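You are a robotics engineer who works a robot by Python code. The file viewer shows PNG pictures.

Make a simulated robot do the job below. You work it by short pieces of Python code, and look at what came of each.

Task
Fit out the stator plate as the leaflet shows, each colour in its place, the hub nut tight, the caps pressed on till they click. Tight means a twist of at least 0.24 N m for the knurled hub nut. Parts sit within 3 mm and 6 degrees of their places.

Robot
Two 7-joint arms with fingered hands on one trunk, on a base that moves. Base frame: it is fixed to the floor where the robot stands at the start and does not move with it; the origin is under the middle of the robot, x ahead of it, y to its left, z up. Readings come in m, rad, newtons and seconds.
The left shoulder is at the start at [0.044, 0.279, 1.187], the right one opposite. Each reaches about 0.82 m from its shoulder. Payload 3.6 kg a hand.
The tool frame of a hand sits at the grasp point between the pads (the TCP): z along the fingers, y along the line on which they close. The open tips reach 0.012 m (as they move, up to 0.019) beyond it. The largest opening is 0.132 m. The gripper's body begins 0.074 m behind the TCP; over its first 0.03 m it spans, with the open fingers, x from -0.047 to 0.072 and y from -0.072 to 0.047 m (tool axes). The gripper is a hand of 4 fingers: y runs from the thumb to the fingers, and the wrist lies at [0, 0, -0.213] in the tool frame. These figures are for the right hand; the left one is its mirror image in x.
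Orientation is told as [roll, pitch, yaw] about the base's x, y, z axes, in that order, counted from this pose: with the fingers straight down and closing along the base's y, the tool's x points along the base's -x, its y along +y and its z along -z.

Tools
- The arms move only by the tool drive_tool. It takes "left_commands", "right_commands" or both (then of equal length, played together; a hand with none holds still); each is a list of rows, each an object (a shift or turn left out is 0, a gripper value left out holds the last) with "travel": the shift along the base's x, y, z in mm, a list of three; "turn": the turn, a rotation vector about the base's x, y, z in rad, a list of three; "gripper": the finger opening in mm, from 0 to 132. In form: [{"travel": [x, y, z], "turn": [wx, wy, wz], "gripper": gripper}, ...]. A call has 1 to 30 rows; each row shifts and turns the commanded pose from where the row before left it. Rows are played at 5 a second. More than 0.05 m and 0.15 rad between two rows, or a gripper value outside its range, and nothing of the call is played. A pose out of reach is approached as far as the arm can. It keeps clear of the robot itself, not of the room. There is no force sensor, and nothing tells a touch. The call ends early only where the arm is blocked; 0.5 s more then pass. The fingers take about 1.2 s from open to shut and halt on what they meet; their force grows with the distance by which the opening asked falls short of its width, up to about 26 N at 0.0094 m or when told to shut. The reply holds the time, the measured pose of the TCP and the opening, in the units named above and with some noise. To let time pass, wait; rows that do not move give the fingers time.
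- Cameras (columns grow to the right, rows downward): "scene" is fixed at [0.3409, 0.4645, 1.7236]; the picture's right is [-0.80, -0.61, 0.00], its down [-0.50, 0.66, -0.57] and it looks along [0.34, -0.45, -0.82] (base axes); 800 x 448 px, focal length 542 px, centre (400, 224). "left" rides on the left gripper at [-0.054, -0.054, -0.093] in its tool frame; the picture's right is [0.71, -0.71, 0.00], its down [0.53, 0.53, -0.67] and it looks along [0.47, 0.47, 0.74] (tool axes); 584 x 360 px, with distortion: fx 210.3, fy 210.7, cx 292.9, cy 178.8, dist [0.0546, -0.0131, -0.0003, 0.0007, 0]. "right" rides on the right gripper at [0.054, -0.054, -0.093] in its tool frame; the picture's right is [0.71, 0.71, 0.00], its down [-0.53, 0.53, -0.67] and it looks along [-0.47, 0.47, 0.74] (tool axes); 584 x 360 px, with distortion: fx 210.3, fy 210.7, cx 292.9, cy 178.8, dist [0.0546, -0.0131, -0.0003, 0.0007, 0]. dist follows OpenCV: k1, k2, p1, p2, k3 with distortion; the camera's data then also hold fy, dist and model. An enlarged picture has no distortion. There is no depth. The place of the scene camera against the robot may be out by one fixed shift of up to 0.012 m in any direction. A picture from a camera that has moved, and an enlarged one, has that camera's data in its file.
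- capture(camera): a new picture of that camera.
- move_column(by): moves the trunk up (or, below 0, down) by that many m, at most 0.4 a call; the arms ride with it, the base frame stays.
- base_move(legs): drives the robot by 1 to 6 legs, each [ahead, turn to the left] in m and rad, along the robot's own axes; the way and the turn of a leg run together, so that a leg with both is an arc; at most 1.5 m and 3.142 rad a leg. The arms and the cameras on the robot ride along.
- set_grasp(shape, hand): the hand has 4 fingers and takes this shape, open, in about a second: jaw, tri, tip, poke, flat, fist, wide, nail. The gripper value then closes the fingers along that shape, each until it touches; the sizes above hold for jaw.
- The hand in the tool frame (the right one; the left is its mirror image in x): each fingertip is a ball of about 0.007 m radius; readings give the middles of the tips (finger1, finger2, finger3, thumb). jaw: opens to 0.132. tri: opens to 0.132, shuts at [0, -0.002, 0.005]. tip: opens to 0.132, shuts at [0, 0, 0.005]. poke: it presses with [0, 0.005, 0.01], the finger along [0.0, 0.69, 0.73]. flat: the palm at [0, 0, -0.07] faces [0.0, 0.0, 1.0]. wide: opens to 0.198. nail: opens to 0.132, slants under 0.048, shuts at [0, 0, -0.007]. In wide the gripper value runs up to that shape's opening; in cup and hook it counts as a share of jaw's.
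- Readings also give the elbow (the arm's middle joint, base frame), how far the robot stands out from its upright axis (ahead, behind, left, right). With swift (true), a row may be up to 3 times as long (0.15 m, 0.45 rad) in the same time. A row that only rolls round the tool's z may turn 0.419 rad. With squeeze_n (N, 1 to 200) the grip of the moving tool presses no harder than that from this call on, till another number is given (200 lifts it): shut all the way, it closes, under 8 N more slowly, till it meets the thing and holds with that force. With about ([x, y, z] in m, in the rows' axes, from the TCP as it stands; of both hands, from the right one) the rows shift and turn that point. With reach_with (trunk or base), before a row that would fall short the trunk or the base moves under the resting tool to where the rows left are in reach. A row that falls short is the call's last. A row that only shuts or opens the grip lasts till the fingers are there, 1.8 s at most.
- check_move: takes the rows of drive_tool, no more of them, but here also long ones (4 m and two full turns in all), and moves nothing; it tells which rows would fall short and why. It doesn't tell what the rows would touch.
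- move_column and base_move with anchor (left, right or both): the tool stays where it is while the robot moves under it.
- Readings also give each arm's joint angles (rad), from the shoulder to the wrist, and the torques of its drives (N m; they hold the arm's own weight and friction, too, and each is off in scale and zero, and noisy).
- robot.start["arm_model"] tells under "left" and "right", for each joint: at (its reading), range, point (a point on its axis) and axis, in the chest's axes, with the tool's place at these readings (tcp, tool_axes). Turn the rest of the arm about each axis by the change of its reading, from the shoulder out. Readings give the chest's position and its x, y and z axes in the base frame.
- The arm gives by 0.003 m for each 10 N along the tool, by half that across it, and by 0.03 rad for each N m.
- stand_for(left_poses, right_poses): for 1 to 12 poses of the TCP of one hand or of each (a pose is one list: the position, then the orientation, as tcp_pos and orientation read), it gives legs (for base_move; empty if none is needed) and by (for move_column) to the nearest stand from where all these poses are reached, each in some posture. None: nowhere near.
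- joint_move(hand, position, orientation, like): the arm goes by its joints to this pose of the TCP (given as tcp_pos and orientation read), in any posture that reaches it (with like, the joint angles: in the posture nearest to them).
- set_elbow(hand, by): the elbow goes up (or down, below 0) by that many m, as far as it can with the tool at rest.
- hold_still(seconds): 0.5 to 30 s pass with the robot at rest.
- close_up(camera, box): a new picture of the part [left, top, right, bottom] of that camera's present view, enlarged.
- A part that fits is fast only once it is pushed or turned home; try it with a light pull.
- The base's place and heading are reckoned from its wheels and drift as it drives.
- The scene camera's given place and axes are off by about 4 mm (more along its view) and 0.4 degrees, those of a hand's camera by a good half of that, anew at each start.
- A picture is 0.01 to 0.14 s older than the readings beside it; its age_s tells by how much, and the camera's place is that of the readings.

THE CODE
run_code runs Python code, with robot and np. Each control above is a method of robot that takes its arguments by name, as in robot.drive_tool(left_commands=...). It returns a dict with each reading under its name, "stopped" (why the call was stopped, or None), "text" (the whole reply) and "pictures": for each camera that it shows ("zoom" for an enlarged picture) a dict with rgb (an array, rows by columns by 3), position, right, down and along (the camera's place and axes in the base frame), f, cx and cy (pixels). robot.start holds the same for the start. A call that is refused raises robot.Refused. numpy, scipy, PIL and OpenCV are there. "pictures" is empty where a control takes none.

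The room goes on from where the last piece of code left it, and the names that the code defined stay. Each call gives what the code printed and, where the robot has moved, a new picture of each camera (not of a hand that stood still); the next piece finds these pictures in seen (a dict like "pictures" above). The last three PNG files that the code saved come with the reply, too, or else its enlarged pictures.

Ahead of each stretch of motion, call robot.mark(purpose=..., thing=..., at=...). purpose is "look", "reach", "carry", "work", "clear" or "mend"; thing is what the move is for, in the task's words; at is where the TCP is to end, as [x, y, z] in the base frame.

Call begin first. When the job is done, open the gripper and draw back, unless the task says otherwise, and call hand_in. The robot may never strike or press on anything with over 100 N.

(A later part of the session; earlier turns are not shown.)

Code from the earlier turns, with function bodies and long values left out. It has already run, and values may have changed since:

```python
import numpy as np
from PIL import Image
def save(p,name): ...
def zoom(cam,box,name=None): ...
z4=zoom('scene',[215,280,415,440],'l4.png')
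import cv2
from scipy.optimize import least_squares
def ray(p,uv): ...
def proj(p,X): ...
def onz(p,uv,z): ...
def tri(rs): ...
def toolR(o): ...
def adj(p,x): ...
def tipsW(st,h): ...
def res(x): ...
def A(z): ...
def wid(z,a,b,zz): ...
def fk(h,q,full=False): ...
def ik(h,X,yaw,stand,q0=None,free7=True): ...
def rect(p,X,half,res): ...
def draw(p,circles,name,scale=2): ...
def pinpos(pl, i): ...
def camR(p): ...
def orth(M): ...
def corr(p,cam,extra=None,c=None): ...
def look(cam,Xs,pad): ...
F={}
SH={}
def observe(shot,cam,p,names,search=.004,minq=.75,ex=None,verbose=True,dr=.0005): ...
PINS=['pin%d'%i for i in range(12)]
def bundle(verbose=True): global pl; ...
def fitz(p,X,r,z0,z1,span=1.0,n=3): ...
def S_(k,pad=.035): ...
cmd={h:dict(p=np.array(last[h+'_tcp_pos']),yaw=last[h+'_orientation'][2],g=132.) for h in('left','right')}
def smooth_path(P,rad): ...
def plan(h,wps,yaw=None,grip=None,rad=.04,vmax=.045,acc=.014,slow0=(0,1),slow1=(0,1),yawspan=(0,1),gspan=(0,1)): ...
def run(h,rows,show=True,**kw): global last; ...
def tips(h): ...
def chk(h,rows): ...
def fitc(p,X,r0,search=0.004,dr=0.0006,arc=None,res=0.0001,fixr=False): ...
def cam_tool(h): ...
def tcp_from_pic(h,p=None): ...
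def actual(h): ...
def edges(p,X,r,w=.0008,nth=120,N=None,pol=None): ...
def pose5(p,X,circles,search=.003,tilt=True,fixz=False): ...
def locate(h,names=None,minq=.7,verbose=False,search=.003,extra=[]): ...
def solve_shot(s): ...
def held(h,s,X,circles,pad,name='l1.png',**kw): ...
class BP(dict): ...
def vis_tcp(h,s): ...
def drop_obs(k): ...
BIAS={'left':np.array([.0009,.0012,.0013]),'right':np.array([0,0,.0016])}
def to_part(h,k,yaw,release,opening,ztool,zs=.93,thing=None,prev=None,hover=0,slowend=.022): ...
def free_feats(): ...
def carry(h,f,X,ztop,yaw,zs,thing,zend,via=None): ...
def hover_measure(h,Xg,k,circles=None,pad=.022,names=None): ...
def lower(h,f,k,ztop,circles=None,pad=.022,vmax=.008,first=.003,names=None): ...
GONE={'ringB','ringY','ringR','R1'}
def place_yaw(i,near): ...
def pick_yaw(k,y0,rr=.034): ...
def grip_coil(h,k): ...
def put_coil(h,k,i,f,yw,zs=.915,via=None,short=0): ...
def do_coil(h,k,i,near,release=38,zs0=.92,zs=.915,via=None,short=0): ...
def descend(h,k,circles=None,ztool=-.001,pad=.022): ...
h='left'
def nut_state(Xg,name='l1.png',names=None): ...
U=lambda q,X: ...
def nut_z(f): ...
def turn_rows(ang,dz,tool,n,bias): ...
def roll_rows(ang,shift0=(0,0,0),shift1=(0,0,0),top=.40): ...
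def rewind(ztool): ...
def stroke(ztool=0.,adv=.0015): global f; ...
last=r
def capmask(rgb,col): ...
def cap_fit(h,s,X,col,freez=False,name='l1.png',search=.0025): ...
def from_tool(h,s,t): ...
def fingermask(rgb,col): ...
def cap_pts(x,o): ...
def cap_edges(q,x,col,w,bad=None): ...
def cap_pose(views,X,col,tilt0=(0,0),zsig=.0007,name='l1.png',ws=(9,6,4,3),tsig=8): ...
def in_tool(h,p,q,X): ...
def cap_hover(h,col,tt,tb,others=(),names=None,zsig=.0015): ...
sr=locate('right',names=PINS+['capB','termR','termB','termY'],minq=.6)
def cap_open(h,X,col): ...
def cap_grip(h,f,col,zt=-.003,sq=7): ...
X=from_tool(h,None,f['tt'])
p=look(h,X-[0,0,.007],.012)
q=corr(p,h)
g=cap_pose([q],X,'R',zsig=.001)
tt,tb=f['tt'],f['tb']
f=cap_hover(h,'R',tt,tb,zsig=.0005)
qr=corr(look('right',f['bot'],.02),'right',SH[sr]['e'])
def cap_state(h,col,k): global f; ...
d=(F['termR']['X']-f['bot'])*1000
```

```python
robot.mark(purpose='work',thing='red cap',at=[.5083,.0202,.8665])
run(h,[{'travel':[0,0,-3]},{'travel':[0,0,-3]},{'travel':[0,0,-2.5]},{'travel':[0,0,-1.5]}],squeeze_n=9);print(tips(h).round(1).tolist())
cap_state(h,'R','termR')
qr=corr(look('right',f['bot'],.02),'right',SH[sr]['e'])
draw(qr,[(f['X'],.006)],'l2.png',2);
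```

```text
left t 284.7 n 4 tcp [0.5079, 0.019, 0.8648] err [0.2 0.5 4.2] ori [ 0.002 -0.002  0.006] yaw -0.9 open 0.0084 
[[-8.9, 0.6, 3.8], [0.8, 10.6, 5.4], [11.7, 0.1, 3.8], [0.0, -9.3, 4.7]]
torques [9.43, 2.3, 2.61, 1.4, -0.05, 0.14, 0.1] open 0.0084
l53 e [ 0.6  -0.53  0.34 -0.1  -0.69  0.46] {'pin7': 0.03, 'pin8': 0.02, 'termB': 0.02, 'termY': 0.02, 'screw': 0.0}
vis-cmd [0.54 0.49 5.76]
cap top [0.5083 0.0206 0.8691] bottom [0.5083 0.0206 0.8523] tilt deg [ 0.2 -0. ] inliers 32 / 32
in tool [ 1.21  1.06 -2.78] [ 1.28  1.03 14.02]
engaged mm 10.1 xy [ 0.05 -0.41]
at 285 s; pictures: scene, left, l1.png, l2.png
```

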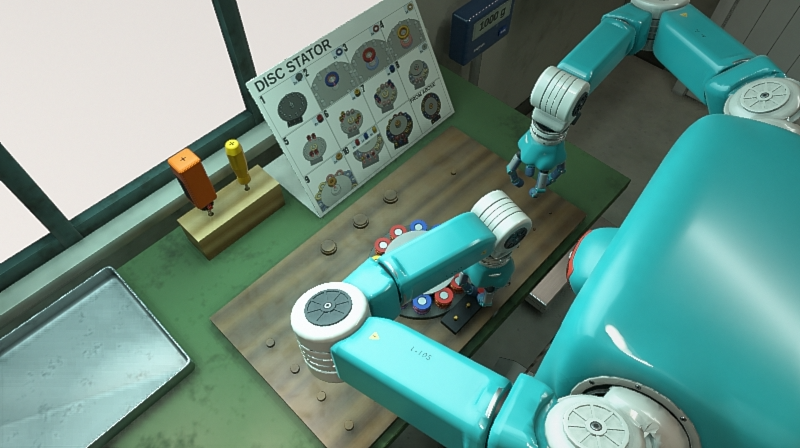

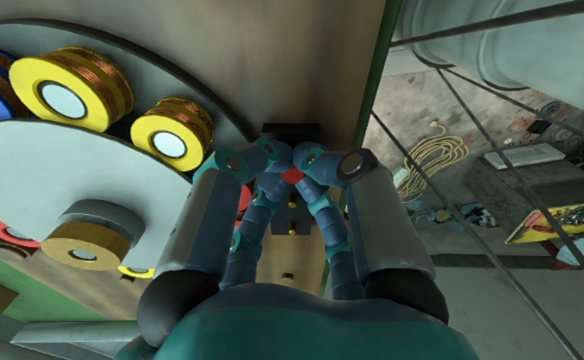

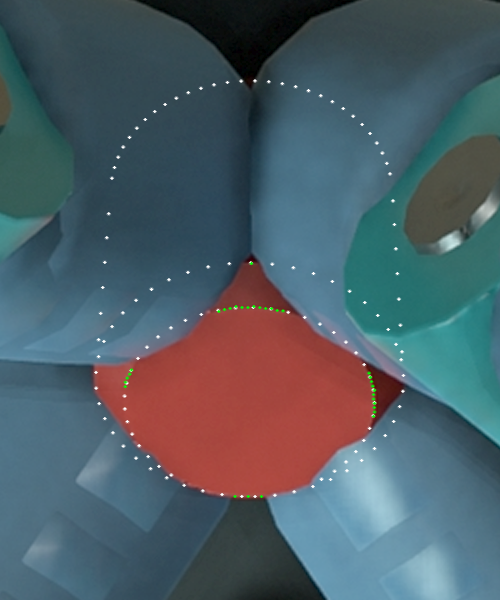

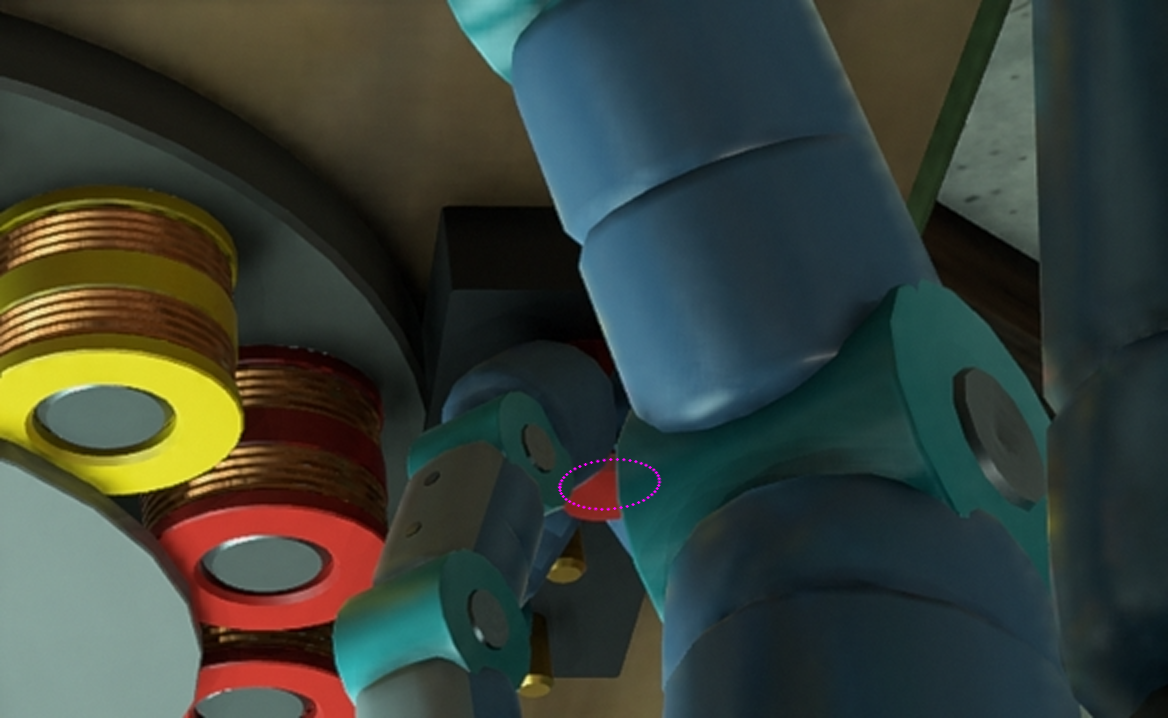

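```python
run(h,[{'travel':[0,0,3.5]},{'travel':[0,0,3]}]);print(tips(h).round(1).tolist())
cap_state(h,'R','termR')
```

```text
left t 285.6 n 2 tcp [0.5073, 0.0178, 0.8667] err [-0.4 -0.7 -0.4] ori [-0.002  0.002  0.008] yaw -0.9 open 0.0082 
[[-8.9, 0.6, 3.8], [0.8, 10.6, 5.4], [11.7, 0.1, 3.8], [0.0, -9.3, 4.7]]
torques [12.68, 3.13, 5.24, 2.32, 0.18, 0.47, 0.14] open 0.0082
l54 e [-0.39 -0.85  0.32 -0.34  0.39  0.7 ] {'pin7': 0.02, 'pin8': 0.01, 'termB': 0.02, 'termY': 0.03, 'screw': 0.02}
vis-cmd [0.49 0.73 0.13]
cap top [0.5083 0.0199 0.8699] bottom [0.509  0.0197 0.8531] tilt deg [-2.4  0.9] inliers 23 / 23
in tool [ 0.5   0.53 -2.68] [-0.17  0.91 14.1 ]
engaged mm 9.3 xy [-0.7   0.51]
at 286 s; pictures: scene, l1.png
```

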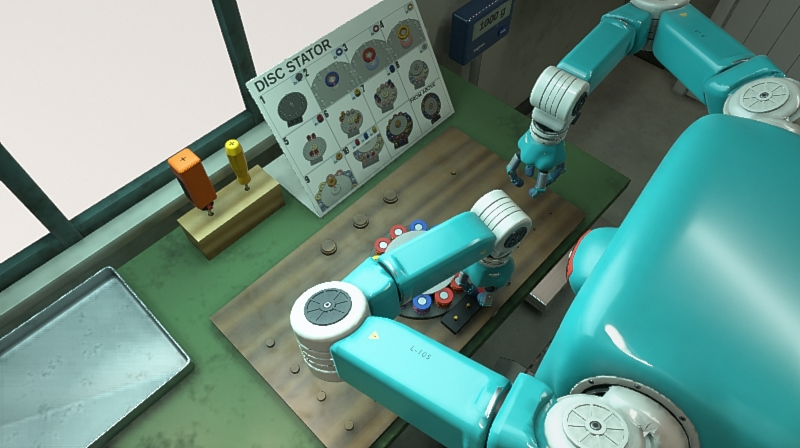

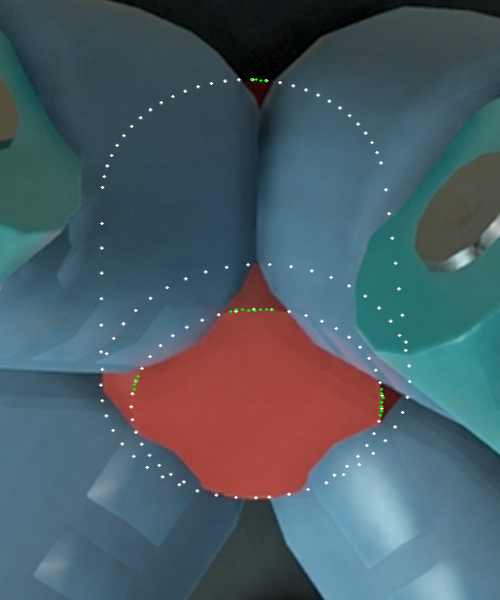

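```python
def cap_z(q,k,col,z0):
    X=F[k]['X'];z=z0
    for w in(9,5,3):
        x=np.r_[X[:2]*1000,z*1000,0,0];v,e,nn=cap_edges(q,x,col,max(2.5,w*q['f']/np.linalg.norm(q['position']-X)/10000))
        def rs(y):
            u=proj(q,cap_pts(np.r_[X[:2]*1000+y[1:],y[0],0,0],q['position'])[0]);return np.r_[((u-e)*nn).sum(1)[v],y[1:]/.03]
        s=least_squares(rs,[z*1000,0,0],loss='soft_l1');z=s.x[0]/1000
    print('cap top on axis',round(z*1000,2),'n',v.sum());return z
cap_z(f['q'],'termR','R',f['X'][2])
run(h,[{'travel':[0,0,2]}]);print(tips(h).round(1).tolist())
cap_state(h,'R','termR');cap_z(f['q'],'termR','R',f['X'][2])
```

```text
cap top on axis 869.59 n 21
left t 286.3 n 1 tcp [0.5078, 0.0185, 0.8716] err [0.1 0.  2.5] ori [-0.002  0.002  0.008] yaw -0.9 open 0.008 
[[-8.9, 0.6, 3.8], [0.8, 10.6, 5.4], [11.7, 0.1, 3.8], [0.0, -9.3, 4.7]]
torques [12.53, 3.38, 5.32, 2.34, 0.25, 0.43, 0.06] open 0.008
l55 e [ 0.4  -0.66  0.04 -2.53  0.8   1.29] {'pin7': 0.05, 'pin8': 0.06, 'termB': 0.03, 'termY': 0.03, 'screw': 0.08}
vis-cmd [0.52 1.1  1.84]
cap top [0.5084 0.0208 0.8729] bottom [0.5088 0.0201 0.8561] tilt deg [-1.3  2.5] inliers 27 / 27
in tool [ 0.76  0.82 -2.08] [-0.06  0.66 14.7 ]
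engaged mm 6.29 xy [-0.46  0.1 ]
cap top on axis 873.16 n 16
at 298 s; pictures: scene, left, l1.png
```

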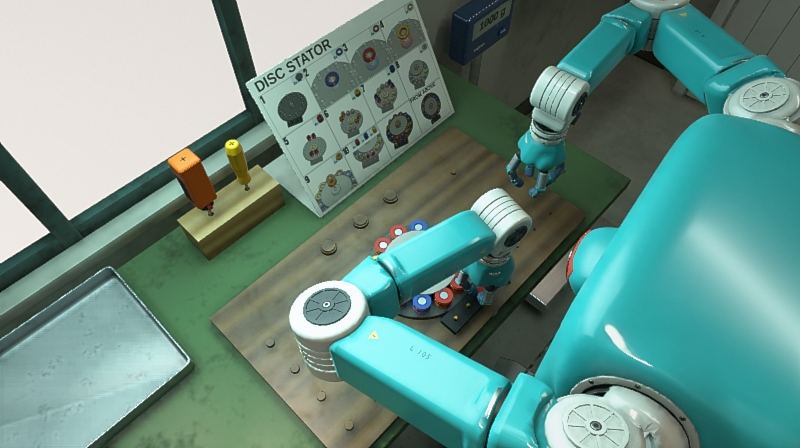

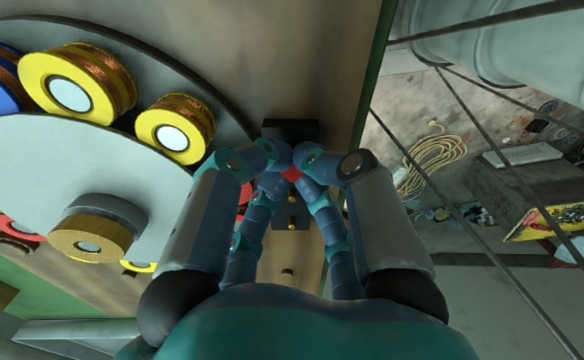

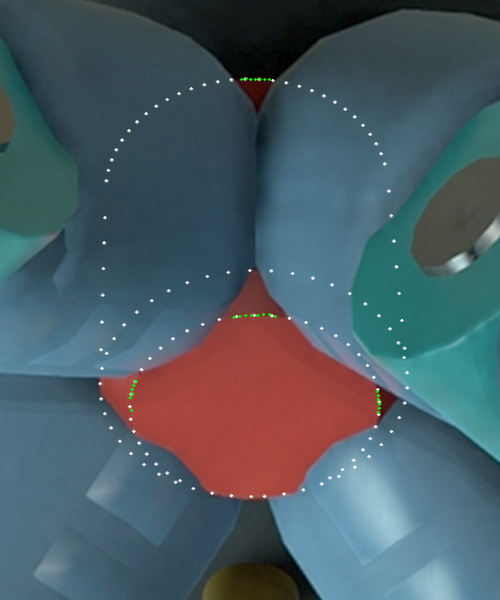

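```python
robot.mark(purpose='mend',thing='red cap',at=[.5083,.0202,.8665])
rows=[{'travel':[0,0,z]} for z in(4,5.5,0,-3,-3.5,-3.5,-3.5,-3,-2.5)]+[{'travel':[0,0,0]}]
run(h,rows);print(tips(h).round(1).tolist(),cmd[h]['p'])
cap_state(h,'R','termR');cap_z(f['q'],'termR','R',f['X'][2])
```

```text
left t 300.8 n 10 tcp [0.5078, 0.0196, 0.8679] err [0.1 1.1 8.3] ori [ 0.004 -0.001  0.006] yaw -0.9 open 0.0088 
[[-8.4, 0.8, 4.6], [-0.1, 8.7, 4.1], [10.7, 0.0, 3.2], [-0.4, -7.4, 4.6]] [0.5077 0.0185 0.8596]
torques [8.51, 1.96, 0.67, 0.62, 0.0, -0.34, 0.14] open 0.0088
l56 e [-0.17 -0.76  0.21  0.62 -0.74  0.11] {'pin2': 0.03, 'pin7': 0.01, 'pin8': 0.01, 'termB': 0.01, 'termY': 0.0, 'screw': 0.02}
vis-cmd [0.75 1.11 7.37]
cap top [0.5086 0.0206 0.869 ] bottom [0.5085 0.0206 0.8522] tilt deg [ 0.2 -0.1] inliers 7 / 7
in tool [ 0.71  0.76 -2.08] [ 0.82  0.65 14.72]
engaged mm 10.19 xy [-0.22 -0.47]
cap top on axis 869.8 n 7
at 312 s; pictures: scene, left, l1.png
```

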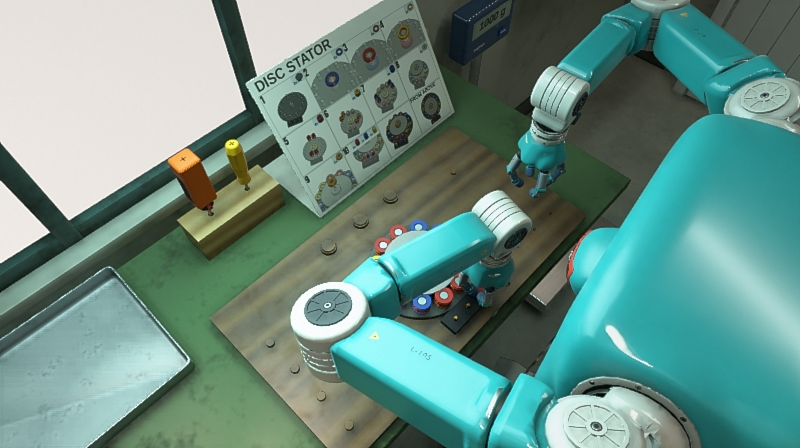

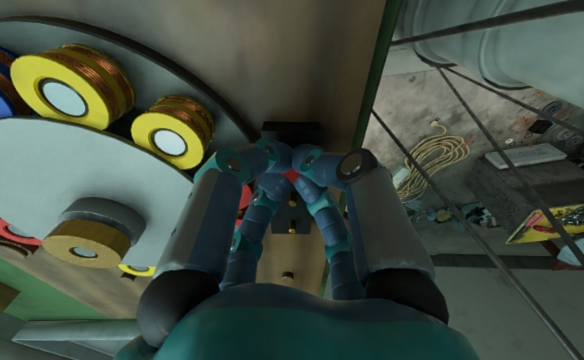

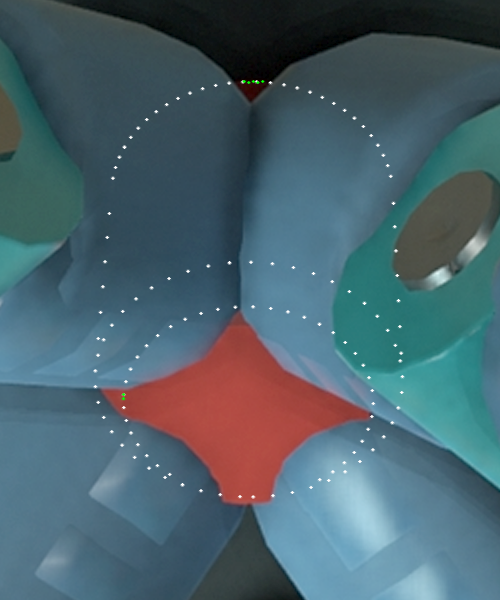

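```python
robot.mark(purpose='work',thing='red cap',at=[.5083,.0202,.867])
run(h,[{'travel':[0,0,3.8]},{'travel':[0,0,3.0]}]);print(tips(h).round(1).tolist())
cap_state(h,'R','termR');cap_z(f['q'],'termR','R',f['X'][2])
```

```text
left t 313.6 n 2 tcp [0.5077, 0.0195, 0.8683] err [-0.   1.   1.9] ori [0.004 0.001 0.007] yaw -0.9 open 0.0087 
[[-8.4, 0.8, 4.6], [0.4, 10.1, 3.1], [10.7, 0.0, 3.2], [-0.4, -7.4, 4.6]]
torques [12.11, 2.23, 5.31, 2.66, 0.62, 0.0, 0.15] open 0.0087
l57 e [ 0.33 -1.57  0.02 -0.27  0.18  1.17] {'pin2': 0.06, 'pin7': 0.03, 'pin8': 0.04, 'termB': 0.02, 'termY': 0.01, 'screw': 0.08}
vis-cmd [0.75 1.   0.9 ]
cap top [0.4988 0.023  0.8693] bottom [0.4988 0.023  0.8525] tilt deg [-0. -0.] inliers 0 / 0
in tool [ 8.71 -5.2  -1.99] [ 8.69 -5.25 14.81]
engaged mm 9.86 xy [ 9.48 -2.78]
cap top on axis 869.59 n 8
at 325 s; pictures: scene, l1.png
```

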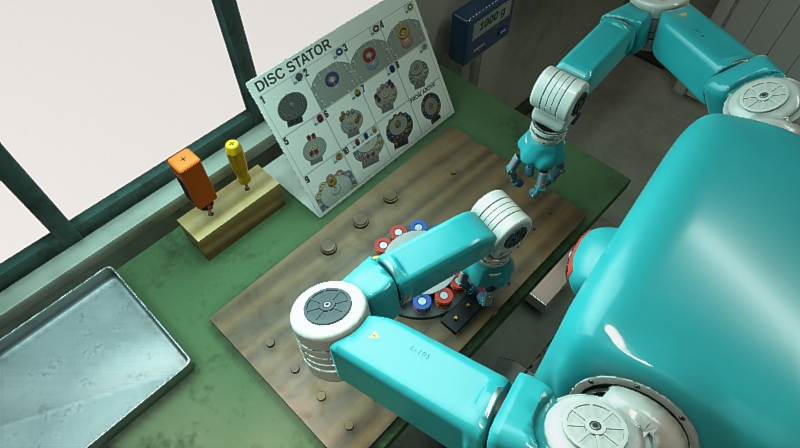

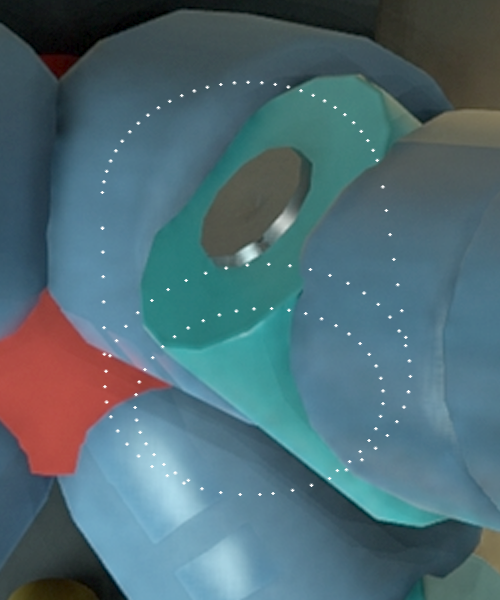

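```python
to_part('left','capY',np.radians(-68),22,30,-.003,zs=.91,thing='yellow cap',hover=.022,slowend=0)
fY=cap_open('left',F['capY']['X'],'Y')
qs=corr(look('scene',F['termR']['X'],.03),'scene');cap_z(qs,'termR','R',.8695)
draw(qs,[(np.r_[F['termR']['X'][:2],.8695],.006),(np.r_[F['termR']['X'][:2],.8529],.00745)],'l2.png',1)
print('block top',fitz(qs,F['termB']['X'],.003,.848,.858,n=2))
p=look('left',fY['X']-[0,0,.008],.03);save(p,'l3.png');q=corr(p,'left')
qs=corr(z4,'scene');gs=fitc(qs,onz(qs,(496,109),.8468),.007,search=.002,dr=.0005);print(gs,(gs['X']-F['capY']['X'])*1000)
```

```text
every row is in reach
left t 331.6 n 11 tcp [0.6879, 0.1861, 0.875] err [ 1.1 -1.2  0. ] ori [-0.006  0.002 -0.   ] yaw -1.19 open 0.0312 
cap top [0.6877 0.1895 0.8574] bottom [0.6877 0.1895 0.8406] tilt deg [0.1 0. ] inliers 362 / 372
in tool [ 1.25  0.58 17.97] [[-22.5, -0.1, 4.7], [-0.2, 22.2, 5.1], [21.9, -0.3, 5.0], [-0.6, -20.7, 5.3]]
cap top on axis 869.01 n 232
block top [(np.float64(0.8484), np.float64(0.02)), (np.float64(0.8521), np.float64(0.13))]
{'X': array([0.6673, 0.1975, 0.8468]), 'r': np.float64(0.006850966267056374), 'rms': np.float64(0.000157944350372047), 'q': np.float64(0.8645833333333334)} [-20.0618   8.7436 -10.6929]
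at 332 s; pictures: scene, left, l1.png, l2.png, l3.png
```

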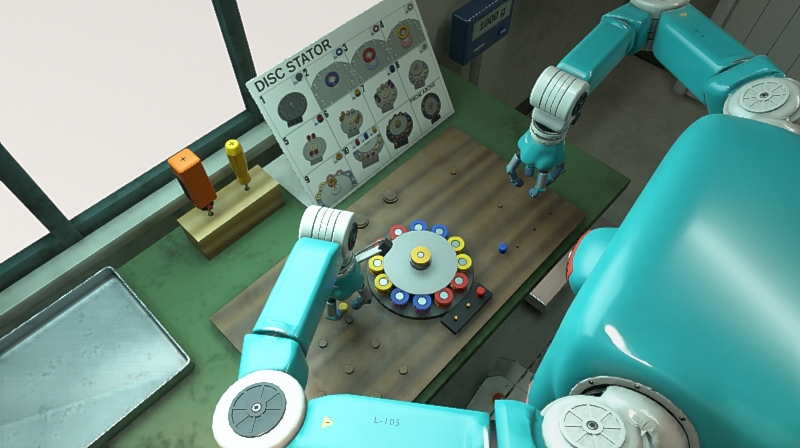

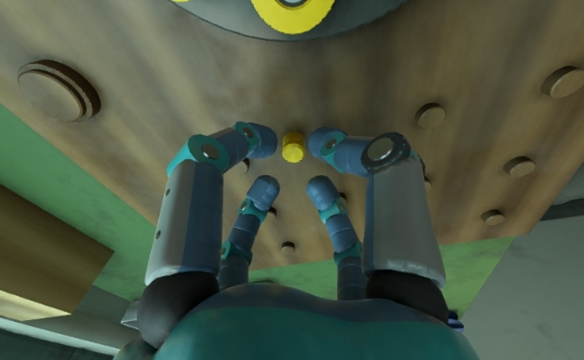

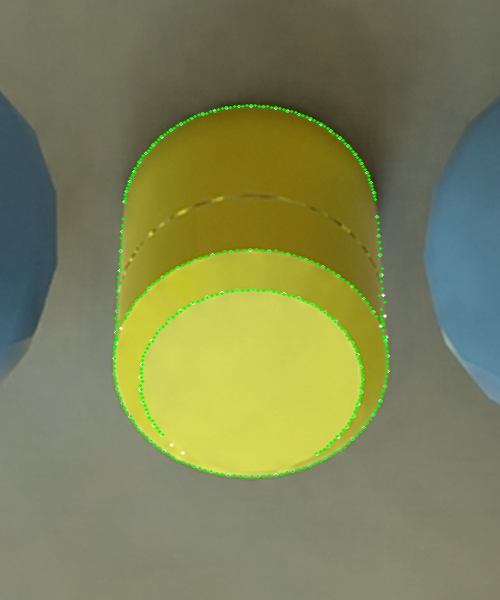

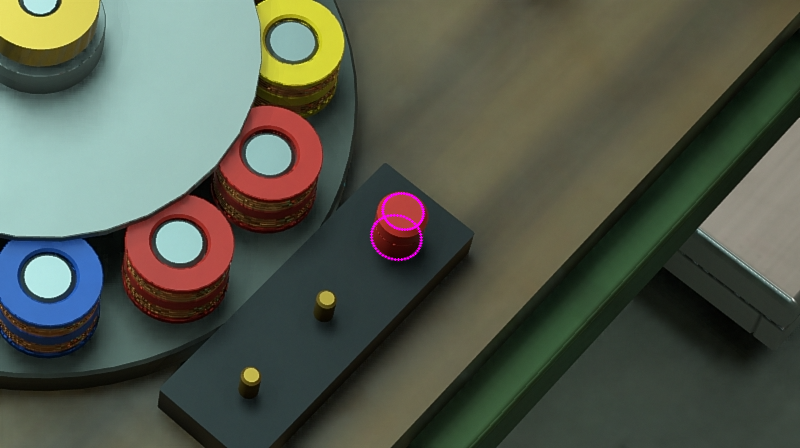

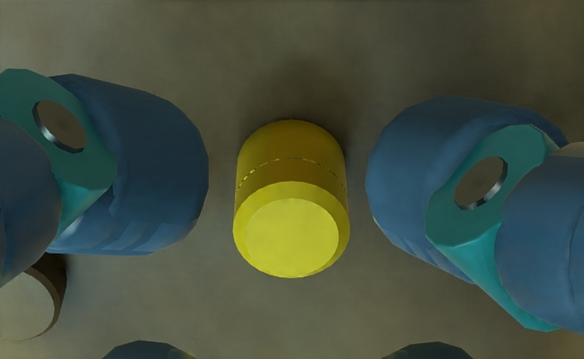

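```python
h='right';X=F['capB']['X'];BIAS['right']=np.array([0,0,.0018]);tg=X+[0,0,-.003+.022]-BIAS[h]
rows=plan(h,[[tg[0],tg[1],.908],tg],yaw=np.radians(22),rad=[(.06,.03)],yawspan=(0,.8))
assert chk(h,rows);robot.mark(purpose='reach',thing='blue cap',at=(X+[0,0,-.003]).tolist());run(h,rows)
f=cap_open(h,X,'B')
rgb=look(h,f['X']-[0,0,.007],.016)['rgb'];hsv=cv2.cvtColor(rgb,cv2.COLOR_RGB2HSV)
Image.fromarray(np.hstack([rgb,np.dstack([fingermask(rgb,'B')*255]*3).astype(np.uint8)])).save('l2.png')
print([hsv[y,x].tolist() for x,y in[(292,230),(292,140),(50,150),(540,150)]])
```

```text
every row is in reach
right t 333.2 n 6 tcp [0.5275, -0.0923, 0.8757] err [-0.4 -1.2  1. ] ori [0.002 0.001 0.003] yaw 0.38 open 0.0295 
cap top [ 0.5277 -0.0895  0.8576] bottom [ 0.5277 -0.0895  0.8408] tilt deg [0.  0.2] inliers 357 / 367
in tool [ 0.25  0.67 18.87] [[21.9, -0.1, 4.5], [0.6, 20.9, 4.3], [-21.3, 0.4, 5.7], [-0.1, -22.6, 4.7]]
[[109, 175, 149], [109, 186, 48], [21, 118, 41], [81, 137, 54]]
at 333 s; pictures: scene, right, l1.png, l2.png
```

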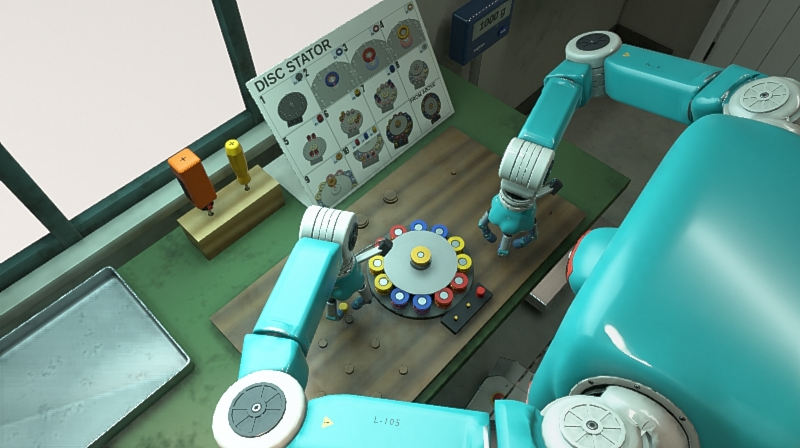

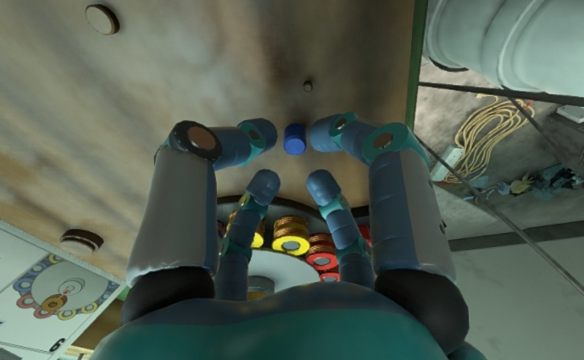

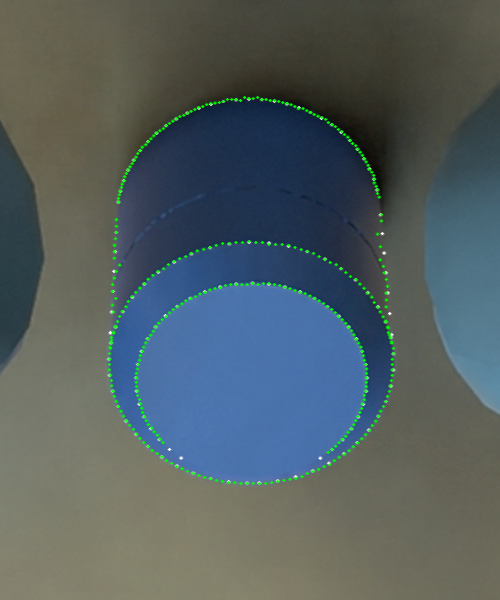

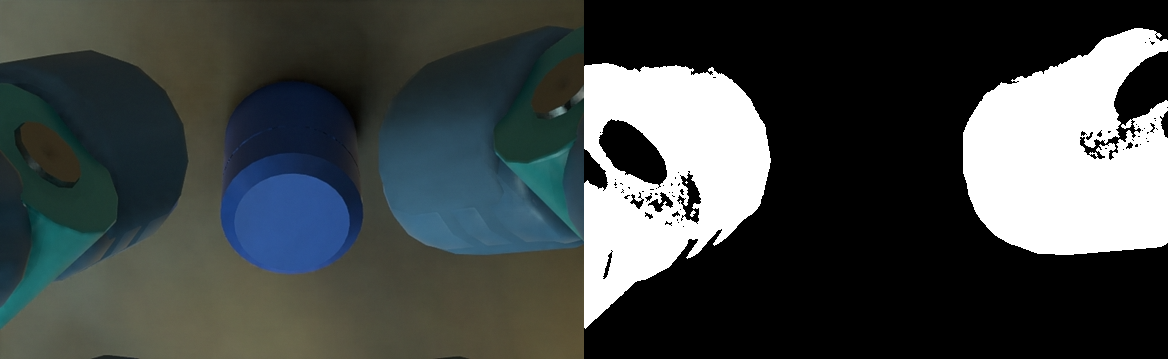

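```python
f=cap_grip(h,f,'B',zt=-.0033)
assert f['inl']>50 and np.abs(f['t']).max()<4.5 and f['tt'][2]<-.0017 and last[h+'_opening']>.005
GONE.add('capB');tt,tb=f['tt'],f['tb'];f['tool']=tb
Xg=carry(h,f,F['termB']['X'],F['termB']['X'][2]+.005,np.radians(38.6),.902,'blue cap',.867)
assert last[h+'_opening']>.005
f=cap_hover(h,'B',tt,tb,zsig=.0005);print('to term',(F['termB']['X']-f['bot'])*1000)
```

```text
right t 335.8 n 5 tcp [0.5276, -0.09, 0.8549] err [0.2 0.6 2.4] ori [-0.002  0.001  0.001] yaw 0.38 open 0.0109 
[[12.7, -0.1, 6.0], [-0.4, 12.7, 5.1], [-11.2, -0.1, 4.8], [-0.5, -10.8, 5.2]]
cap top [ 0.5264 -0.0895  0.8585] bottom [ 0.5273 -0.0895  0.8417] tilt deg [-2.9 -0.1] inliers 159 / 164
in tool [ 1.04  0.45 -3.29] [ 0.22  0.18 13.49]
Traceback (most recent call last):
  File "code77", line 3, in <module>
    assert f['inl']>50 and np.abs(f['t']).max()<4.5 and f['tt'][2]<-.0017 and last[h+'_opening']>.005
           ^^^^^^^^^^^^^^^^^^^^^^^^^^^^^^^^^^^^^^^^^^^^^^^^^^^^^^^^^^^^^^^^^^^^^^^^^^^^^^^^^^^^^^^^^^
AssertionError
at 336 s; pictures: scene, right, l1.png
```

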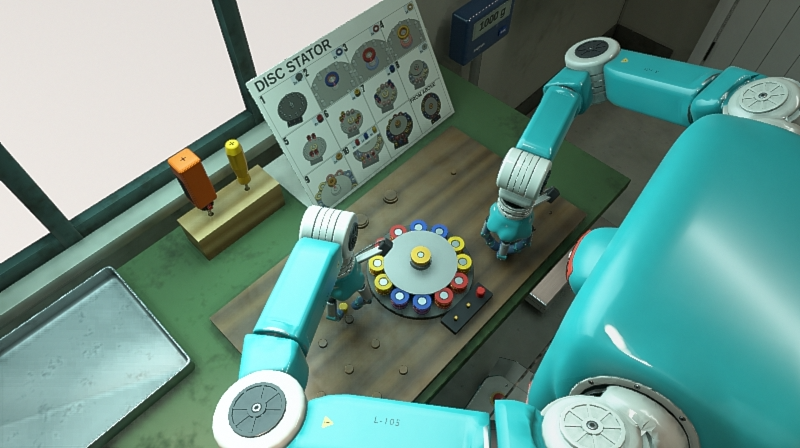

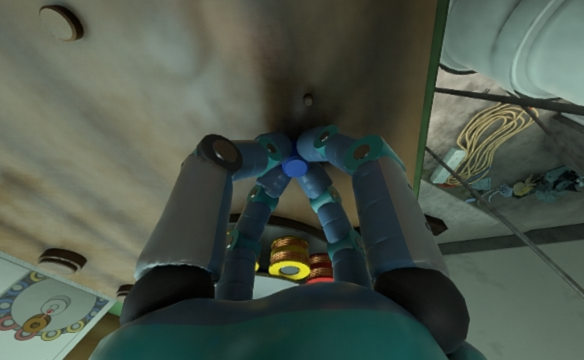

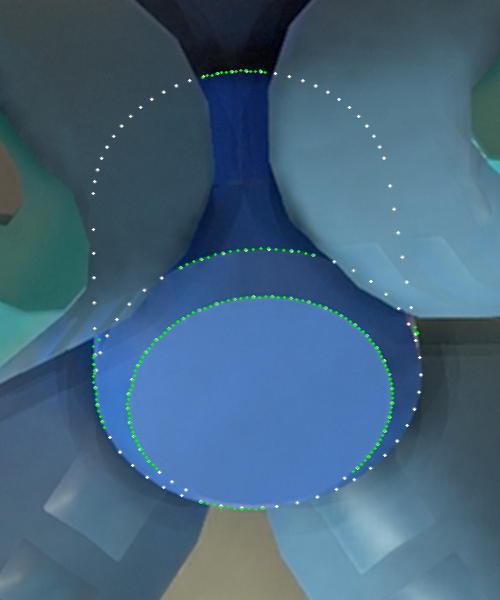

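```python
GONE.add('capB');tt,tb=f['tt'],f['tb'];f['tool']=tb
Xg=carry(h,f,F['termB']['X'],F['termB']['X'][2]+.0055,np.radians(38.6),.902,'blue cap',.867)
assert last[h+'_opening']>.005
f=cap_hover(h,'B',tt,tb,zsig=.0005);print('to term',(F['termB']['X']-f['bot'])*1000)
```

```text
every row is in reach
right t 338.0 n 9 tcp [0.5129, 0.0533, 0.882] err [ 0.5 -0.6  2.4] ori [ 0.     0.    -0.003] yaw 0.67 open 0.0109 
r58 e [-0.39 -0.63 -0.42  0.62 -0.16  2.42] {'pin1': 0.04, 'pin2': 0.03, 'pin6': 0.03, 'pin7': 0.02, 'screw': 0.04}
vis-cmd [ 0.31 -0.03  2.93]
cap top [0.512  0.0538 0.8859] bottom [0.5124 0.0538 0.8691] tilt deg [-1.2 -0.1] inliers 132 / 142
in tool [ 0.59  0.33 -3.42] [ 0.3   0.13 13.38]
to term [-0.2852  0.1286 -6.7399]
at 338 s; pictures: scene, right, l1.png
```

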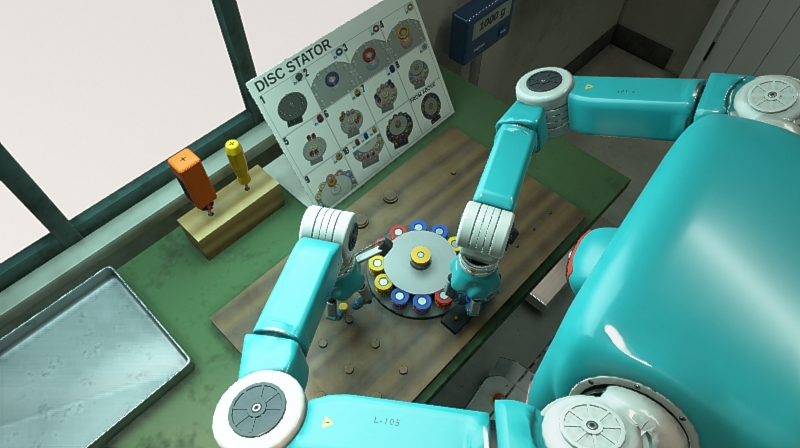

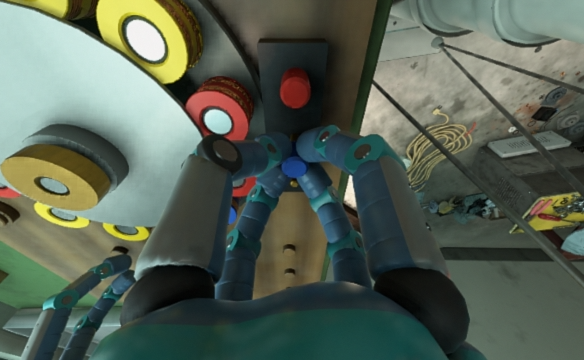

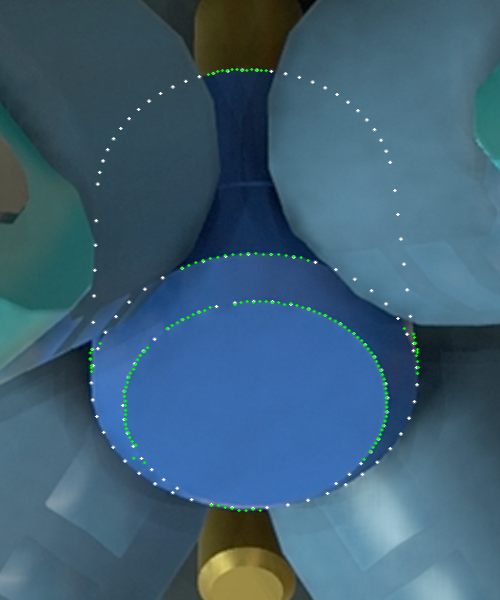

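```python
qq=corr(look(h,F['termR']['X'],.013),h,SH[f['s']]['e']);print('red:');cap_z(qq,'termR','R',.8693)
d=(F['termB']['X']-f['bot'])*1000;free=(vis_tcp(h,f['s'])[0]-cmd[h]['p'])[2]
robot.mark(purpose='work',thing='blue cap',at=[.5121,.0539,.866])
rest=d[2]-10-5+3
run(h,[{'travel':[d[0],d[1],-3]}]+[{'travel':[0,0,rest*w]} for w in(.19,.19,.19,.19,.15,.09)],squeeze_n=9);print(tips(h).round(1).tolist())
cap_state(h,'B','termB');cap_z(f['q'],'termB','B',.8693)
```

```text
red:
cap top on axis 869.83 n 286
right t 339.7 n 7 tcp [0.512, 0.0539, 0.8658] err [-0.1 -0.2  7.9] ori [ 0.001 -0.004 -0.004] yaw 0.67 open 0.0109 
[[10.6, 0.3, 2.6], [0.0, 9.2, 4.3], [-8.4, -0.9, 3.7], [0.2, -8.8, 4.2]]
torques [7.76, 1.02, 2.8, 0.81, -0.21, 0.29, -0.07] open 0.0109
r59 e [ 0.8  -0.2   0.22  0.66  0.88  0.3 ] {'pin2': 0.03, 'pin7': 0.04, 'termY': 0.03, 'screw': 0.06}
vis-cmd [0.02 0.01 7.81]
cap top [0.5121 0.0542 0.8692] bottom [0.512  0.054  0.8524] tilt deg [0.3 0.6] inliers 47 / 47
in tool [-0.05  0.08 -3.52] [ 0.2  -0.01 13.28]
engaged mm 10.02 xy [ 0.09 -0.05]
cap top on axis 869.51 n 46
at 340 s; pictures: scene, right, l1.png
```

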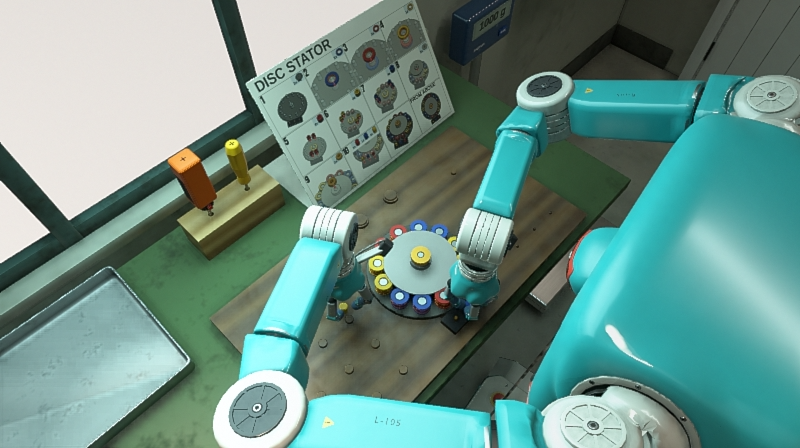

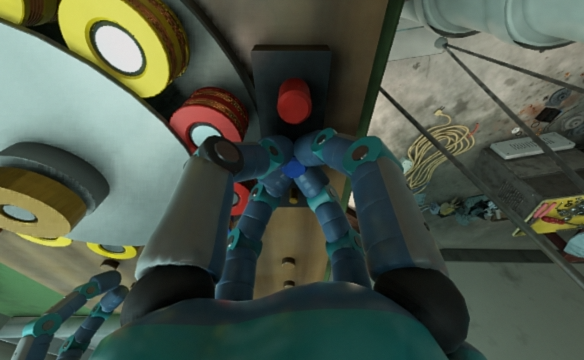

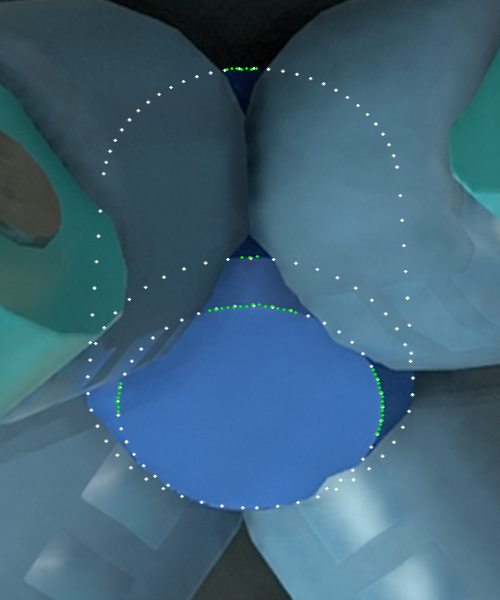

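```python
T0=vis_tcp(h,f['s'])[0][2]
run(h,[{'travel':[0,0,3.6]},{'travel':[0,0,2.8]}])
def cap_check(h,k,col):
    s=locate(h,names=PINS+['termR','termB','termY','screw'],minq=.6);T=vis_tcp(h,s)[0]
    print('vis-cmd',((T-cmd[h]['p'])*1000).round(2),'hand z',round(T[2]*1000,2),'torques',last[h+'_joint torques'])
    q=corr(look(h,F[k]['X'],.012),h,SH[s]['e']);z=cap_z(q,k,col,.8695)
    draw(q,[(np.r_[F[k]['X'][:2],z],.006),(np.r_[F[k]['X'][:2],z-.01655],.00745)],'l1.png',1);return z,T
z,T=cap_check(h,'termB','B');print('hand rose',(T[2]-T0)*1000)
```

```text
right t 340.5 n 2 tcp [0.5129, 0.054, 0.8657] err [ 0.8 -0.1  1.4] ori [ 0.    -0.001 -0.002] yaw 0.67 open 0.011 
r60 e [ 0.69 -1.1   0.07  0.33 -0.83  1.94] {'pin2': 0.07, 'pin7': 0.05, 'termY': 0.01, 'screw': 0.06}
vis-cmd [-0.07 -0.15  2.32] hand z 866.57 torques [11.16, 1.51, 6.18, 2.15, 0.11, -0.34, -0.01]
cap top on axis 869.48 n 27
hand rose 0.9094834128183793
at 341 s; pictures: scene, l1.png
```

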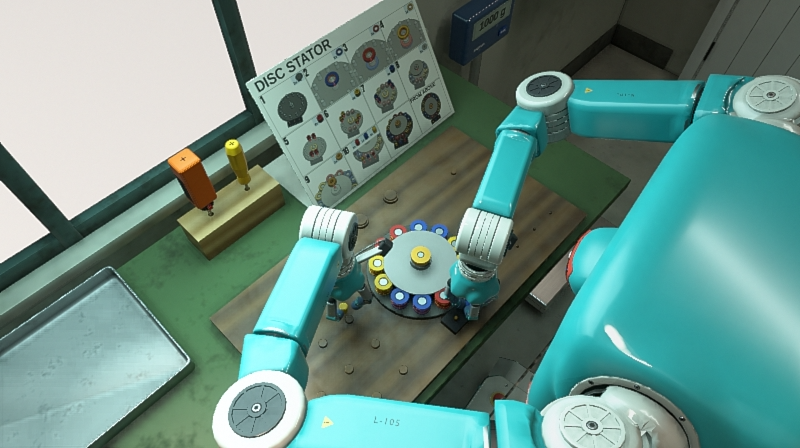

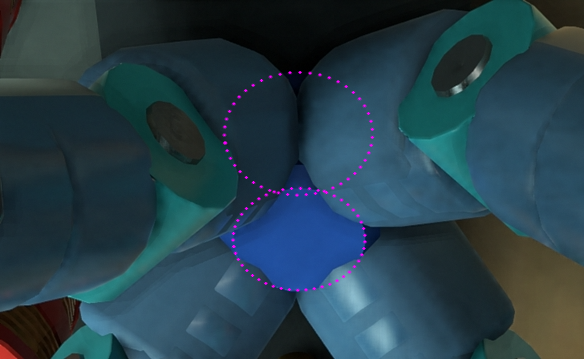

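```python
run(h,[{'travel':[0,0,.8]}]);z,T=cap_check(h,'termB','B');print('hand rose',(T[2]-T0)*1000)
```

```text
right t 340.9 n 1 tcp [0.5128, 0.0539, 0.8661] err [ 0.7 -0.2  1. ] ori [ 0.    -0.001 -0.002] yaw 0.67 open 0.011 
r61 e [ 0.68 -1.14  0.22  0.49 -0.39  1.75] {'pin2': 0.06, 'pin7': 0.06, 'screw': 0.07}
vis-cmd [-0.19 -0.2   2.07] hand z 867.12 torques [11.16, 1.4, 6.24, 2.13, 0.05, -0.52, -0.06]
cap top on axis 869.5 n 21
hand rose 1.4566998524209174
at 341 s; pictures: scene, l1.png
```

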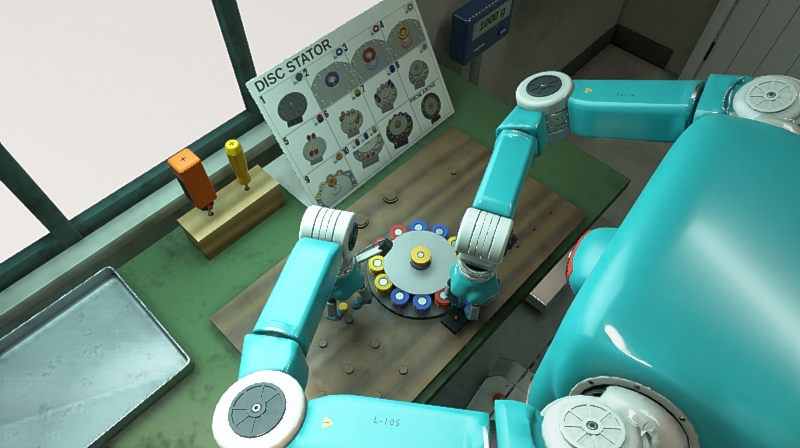

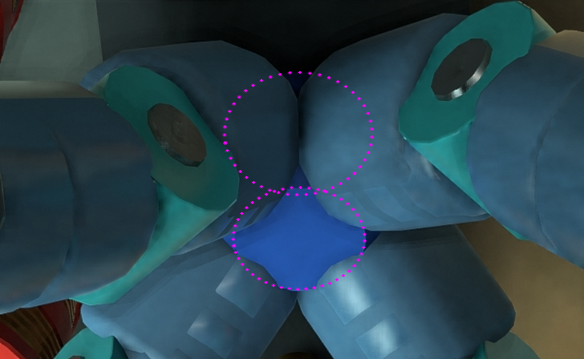

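```python
c0=cmd[h]['p'].copy();cmd[h]['g']=22;tg=np.array([.56,-.2,.99])
rows=[{'gripper':22}]+plan(h,[[c0[0],c0[1],.925],tg],yaw=np.radians(25),grip=100,rad=[(.035,.06)],slow0=(.012,.012),yawspan=(.25,.95),gspan=(.3,.95))
assert chk(h,rows);robot.mark(purpose='clear',thing='blue cap',at=tg.tolist());run(h,rows)
qs=corr(look('scene',F['termB']['X'],.03),'scene');cap_z(qs,'termR','R',.8693);cap_z(qs,'termB','B',.8693);save(qs,'l2.png')
h='left';f=cap_open(h,F['capY']['X'],'Y')
robot.mark(purpose='reach',thing='yellow cap',at=(F['capY']['X']+[0,0,-.003]).tolist())
f=cap_grip(h,f,'Y',zt=-.0033)
```

```text
every row is in reach
right t 344.2 n 11 tcp [0.5607, -0.2007, 0.9909] err [ 0.7 -0.7  0.9] ori [ 0.002 -0.001  0.001] yaw 0.44 open 0.0969 
cap top on axis 869.0 n 233
cap top on axis 868.92 n 200
cap top [0.6868 0.1889 0.8584] bottom [0.6868 0.1888 0.8416] tilt deg [0.  0.1] inliers 361 / 371
in tool [ 0.87  1.04 18.05] [[-22.5, -0.1, 4.7], [-0.2, 22.2, 5.1], [21.9, -0.3, 5.0], [-0.6, -20.7, 5.3]]
left t 346.7 n 5 tcp [0.6874, 0.189, 0.8544] err [-0.1  0.5  0.8] ori [-0.006  0.002  0.002] yaw -1.19 open 0.0135 
[[-10.9, -0.2, 5.0], [0.2, 10.4, 4.2], [13.2, 0.7, 3.9], [-0.6, -13.3, 4.4]]
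cap top [0.6869 0.1892 0.8577] bottom [0.6875 0.1896 0.8409] tilt deg [-2.1 -1.6] inliers 180 / 186
in tool [ 0.5  -1.47 -4.38] [ 0.68 -0.64 12.4 ]
at 347 s; pictures: scene, right, left, l2.png, l1.png
```

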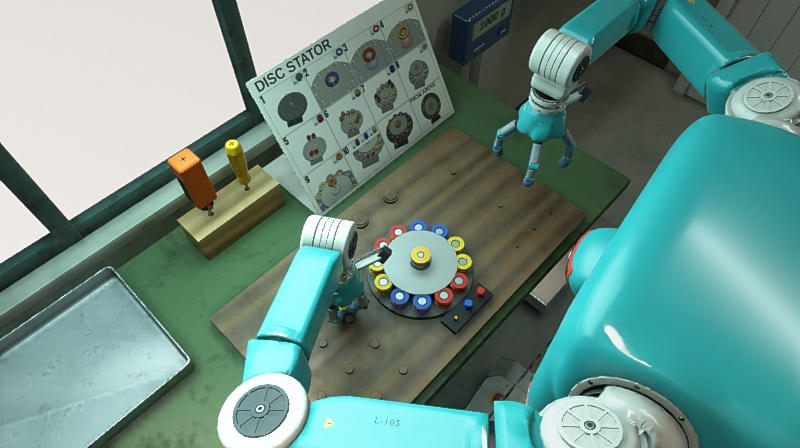

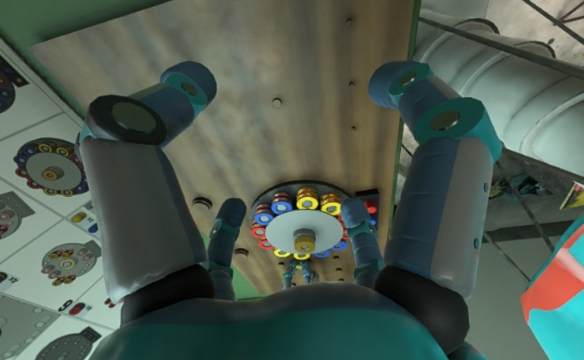

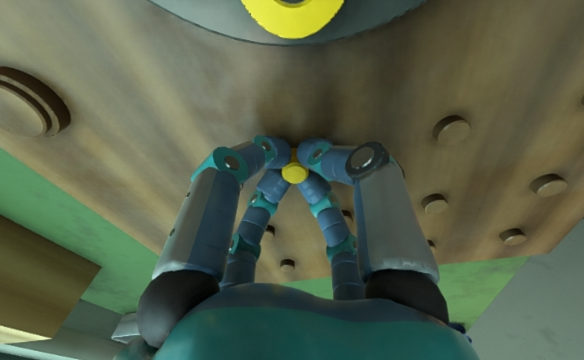

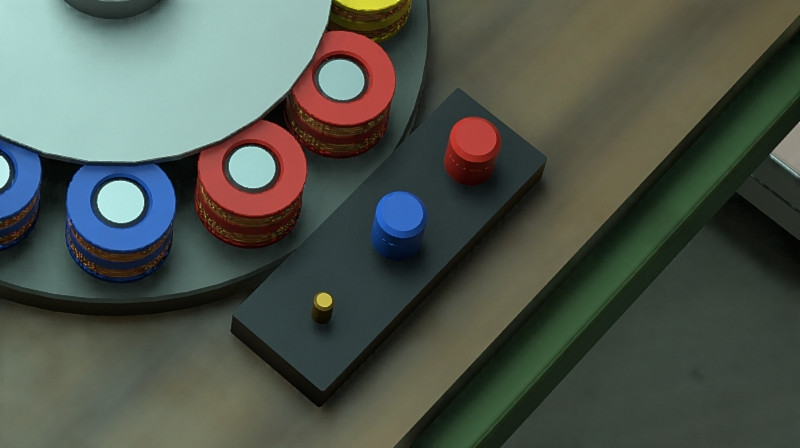

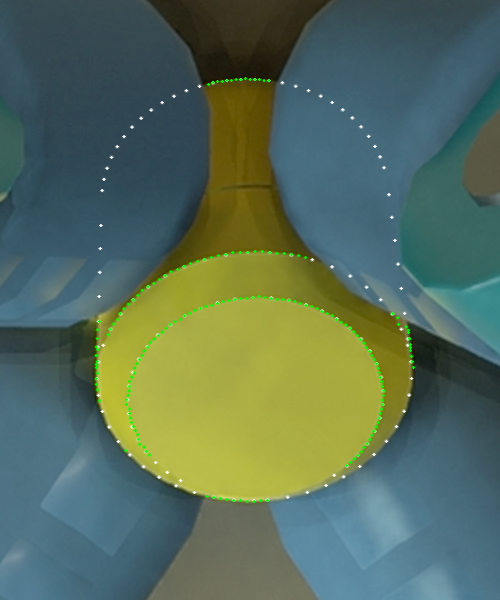

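```python
assert f['inl']>50 and last[h+'_opening']>.005
GONE.add('capY');tt,tb=f['tt'],f['tb'];f['tool']=tb
Xg=carry(h,f,F['termY']['X'],F['termY']['X'][2]+.005,np.radians(-51.4),.9,'yellow cap',.866)
assert last[h+'_opening']>.005
f=cap_hover(h,'Y',tt,tb,zsig=.0005,names=PINS+['screw']);print('to term',(F['termY']['X']-f['bot'])*1000,tips(h).round(1).tolist())
```

```text
every row is in reach
left t 349.2 n 10 tcp [0.5159, 0.0869, 0.8794] err [-0.4  0.8  1.1] ori [-0.006 -0.002  0.002] yaw -0.9 open 0.0128 
l62 e [ 0.22  0.66 -0.3  -0.14 -0.63  2.28] {'pin1': 0.05, 'pin2': 0.02, 'pin3': 0.03, 'pin5': 0.02, 'pin6': 0.01}
vis-cmd [-0.17  1.54  1.76]
cap top [0.5147 0.0874 0.8842] bottom [0.5156 0.0871 0.8674] tilt deg [-3.   0.9] inliers 163 / 167
in tool [ 0.69 -1.28 -4.13] [-0.04 -0.67 12.64]
to term [ 0.2982  0.5976 -5.0227] [[-10.9, -0.2, 5.0], [0.2, 10.8, 4.7], [12.8, 0.1, 5.1], [0.1, -11.5, 5.3]]
at 349 s; pictures: scene, left, l1.png
```

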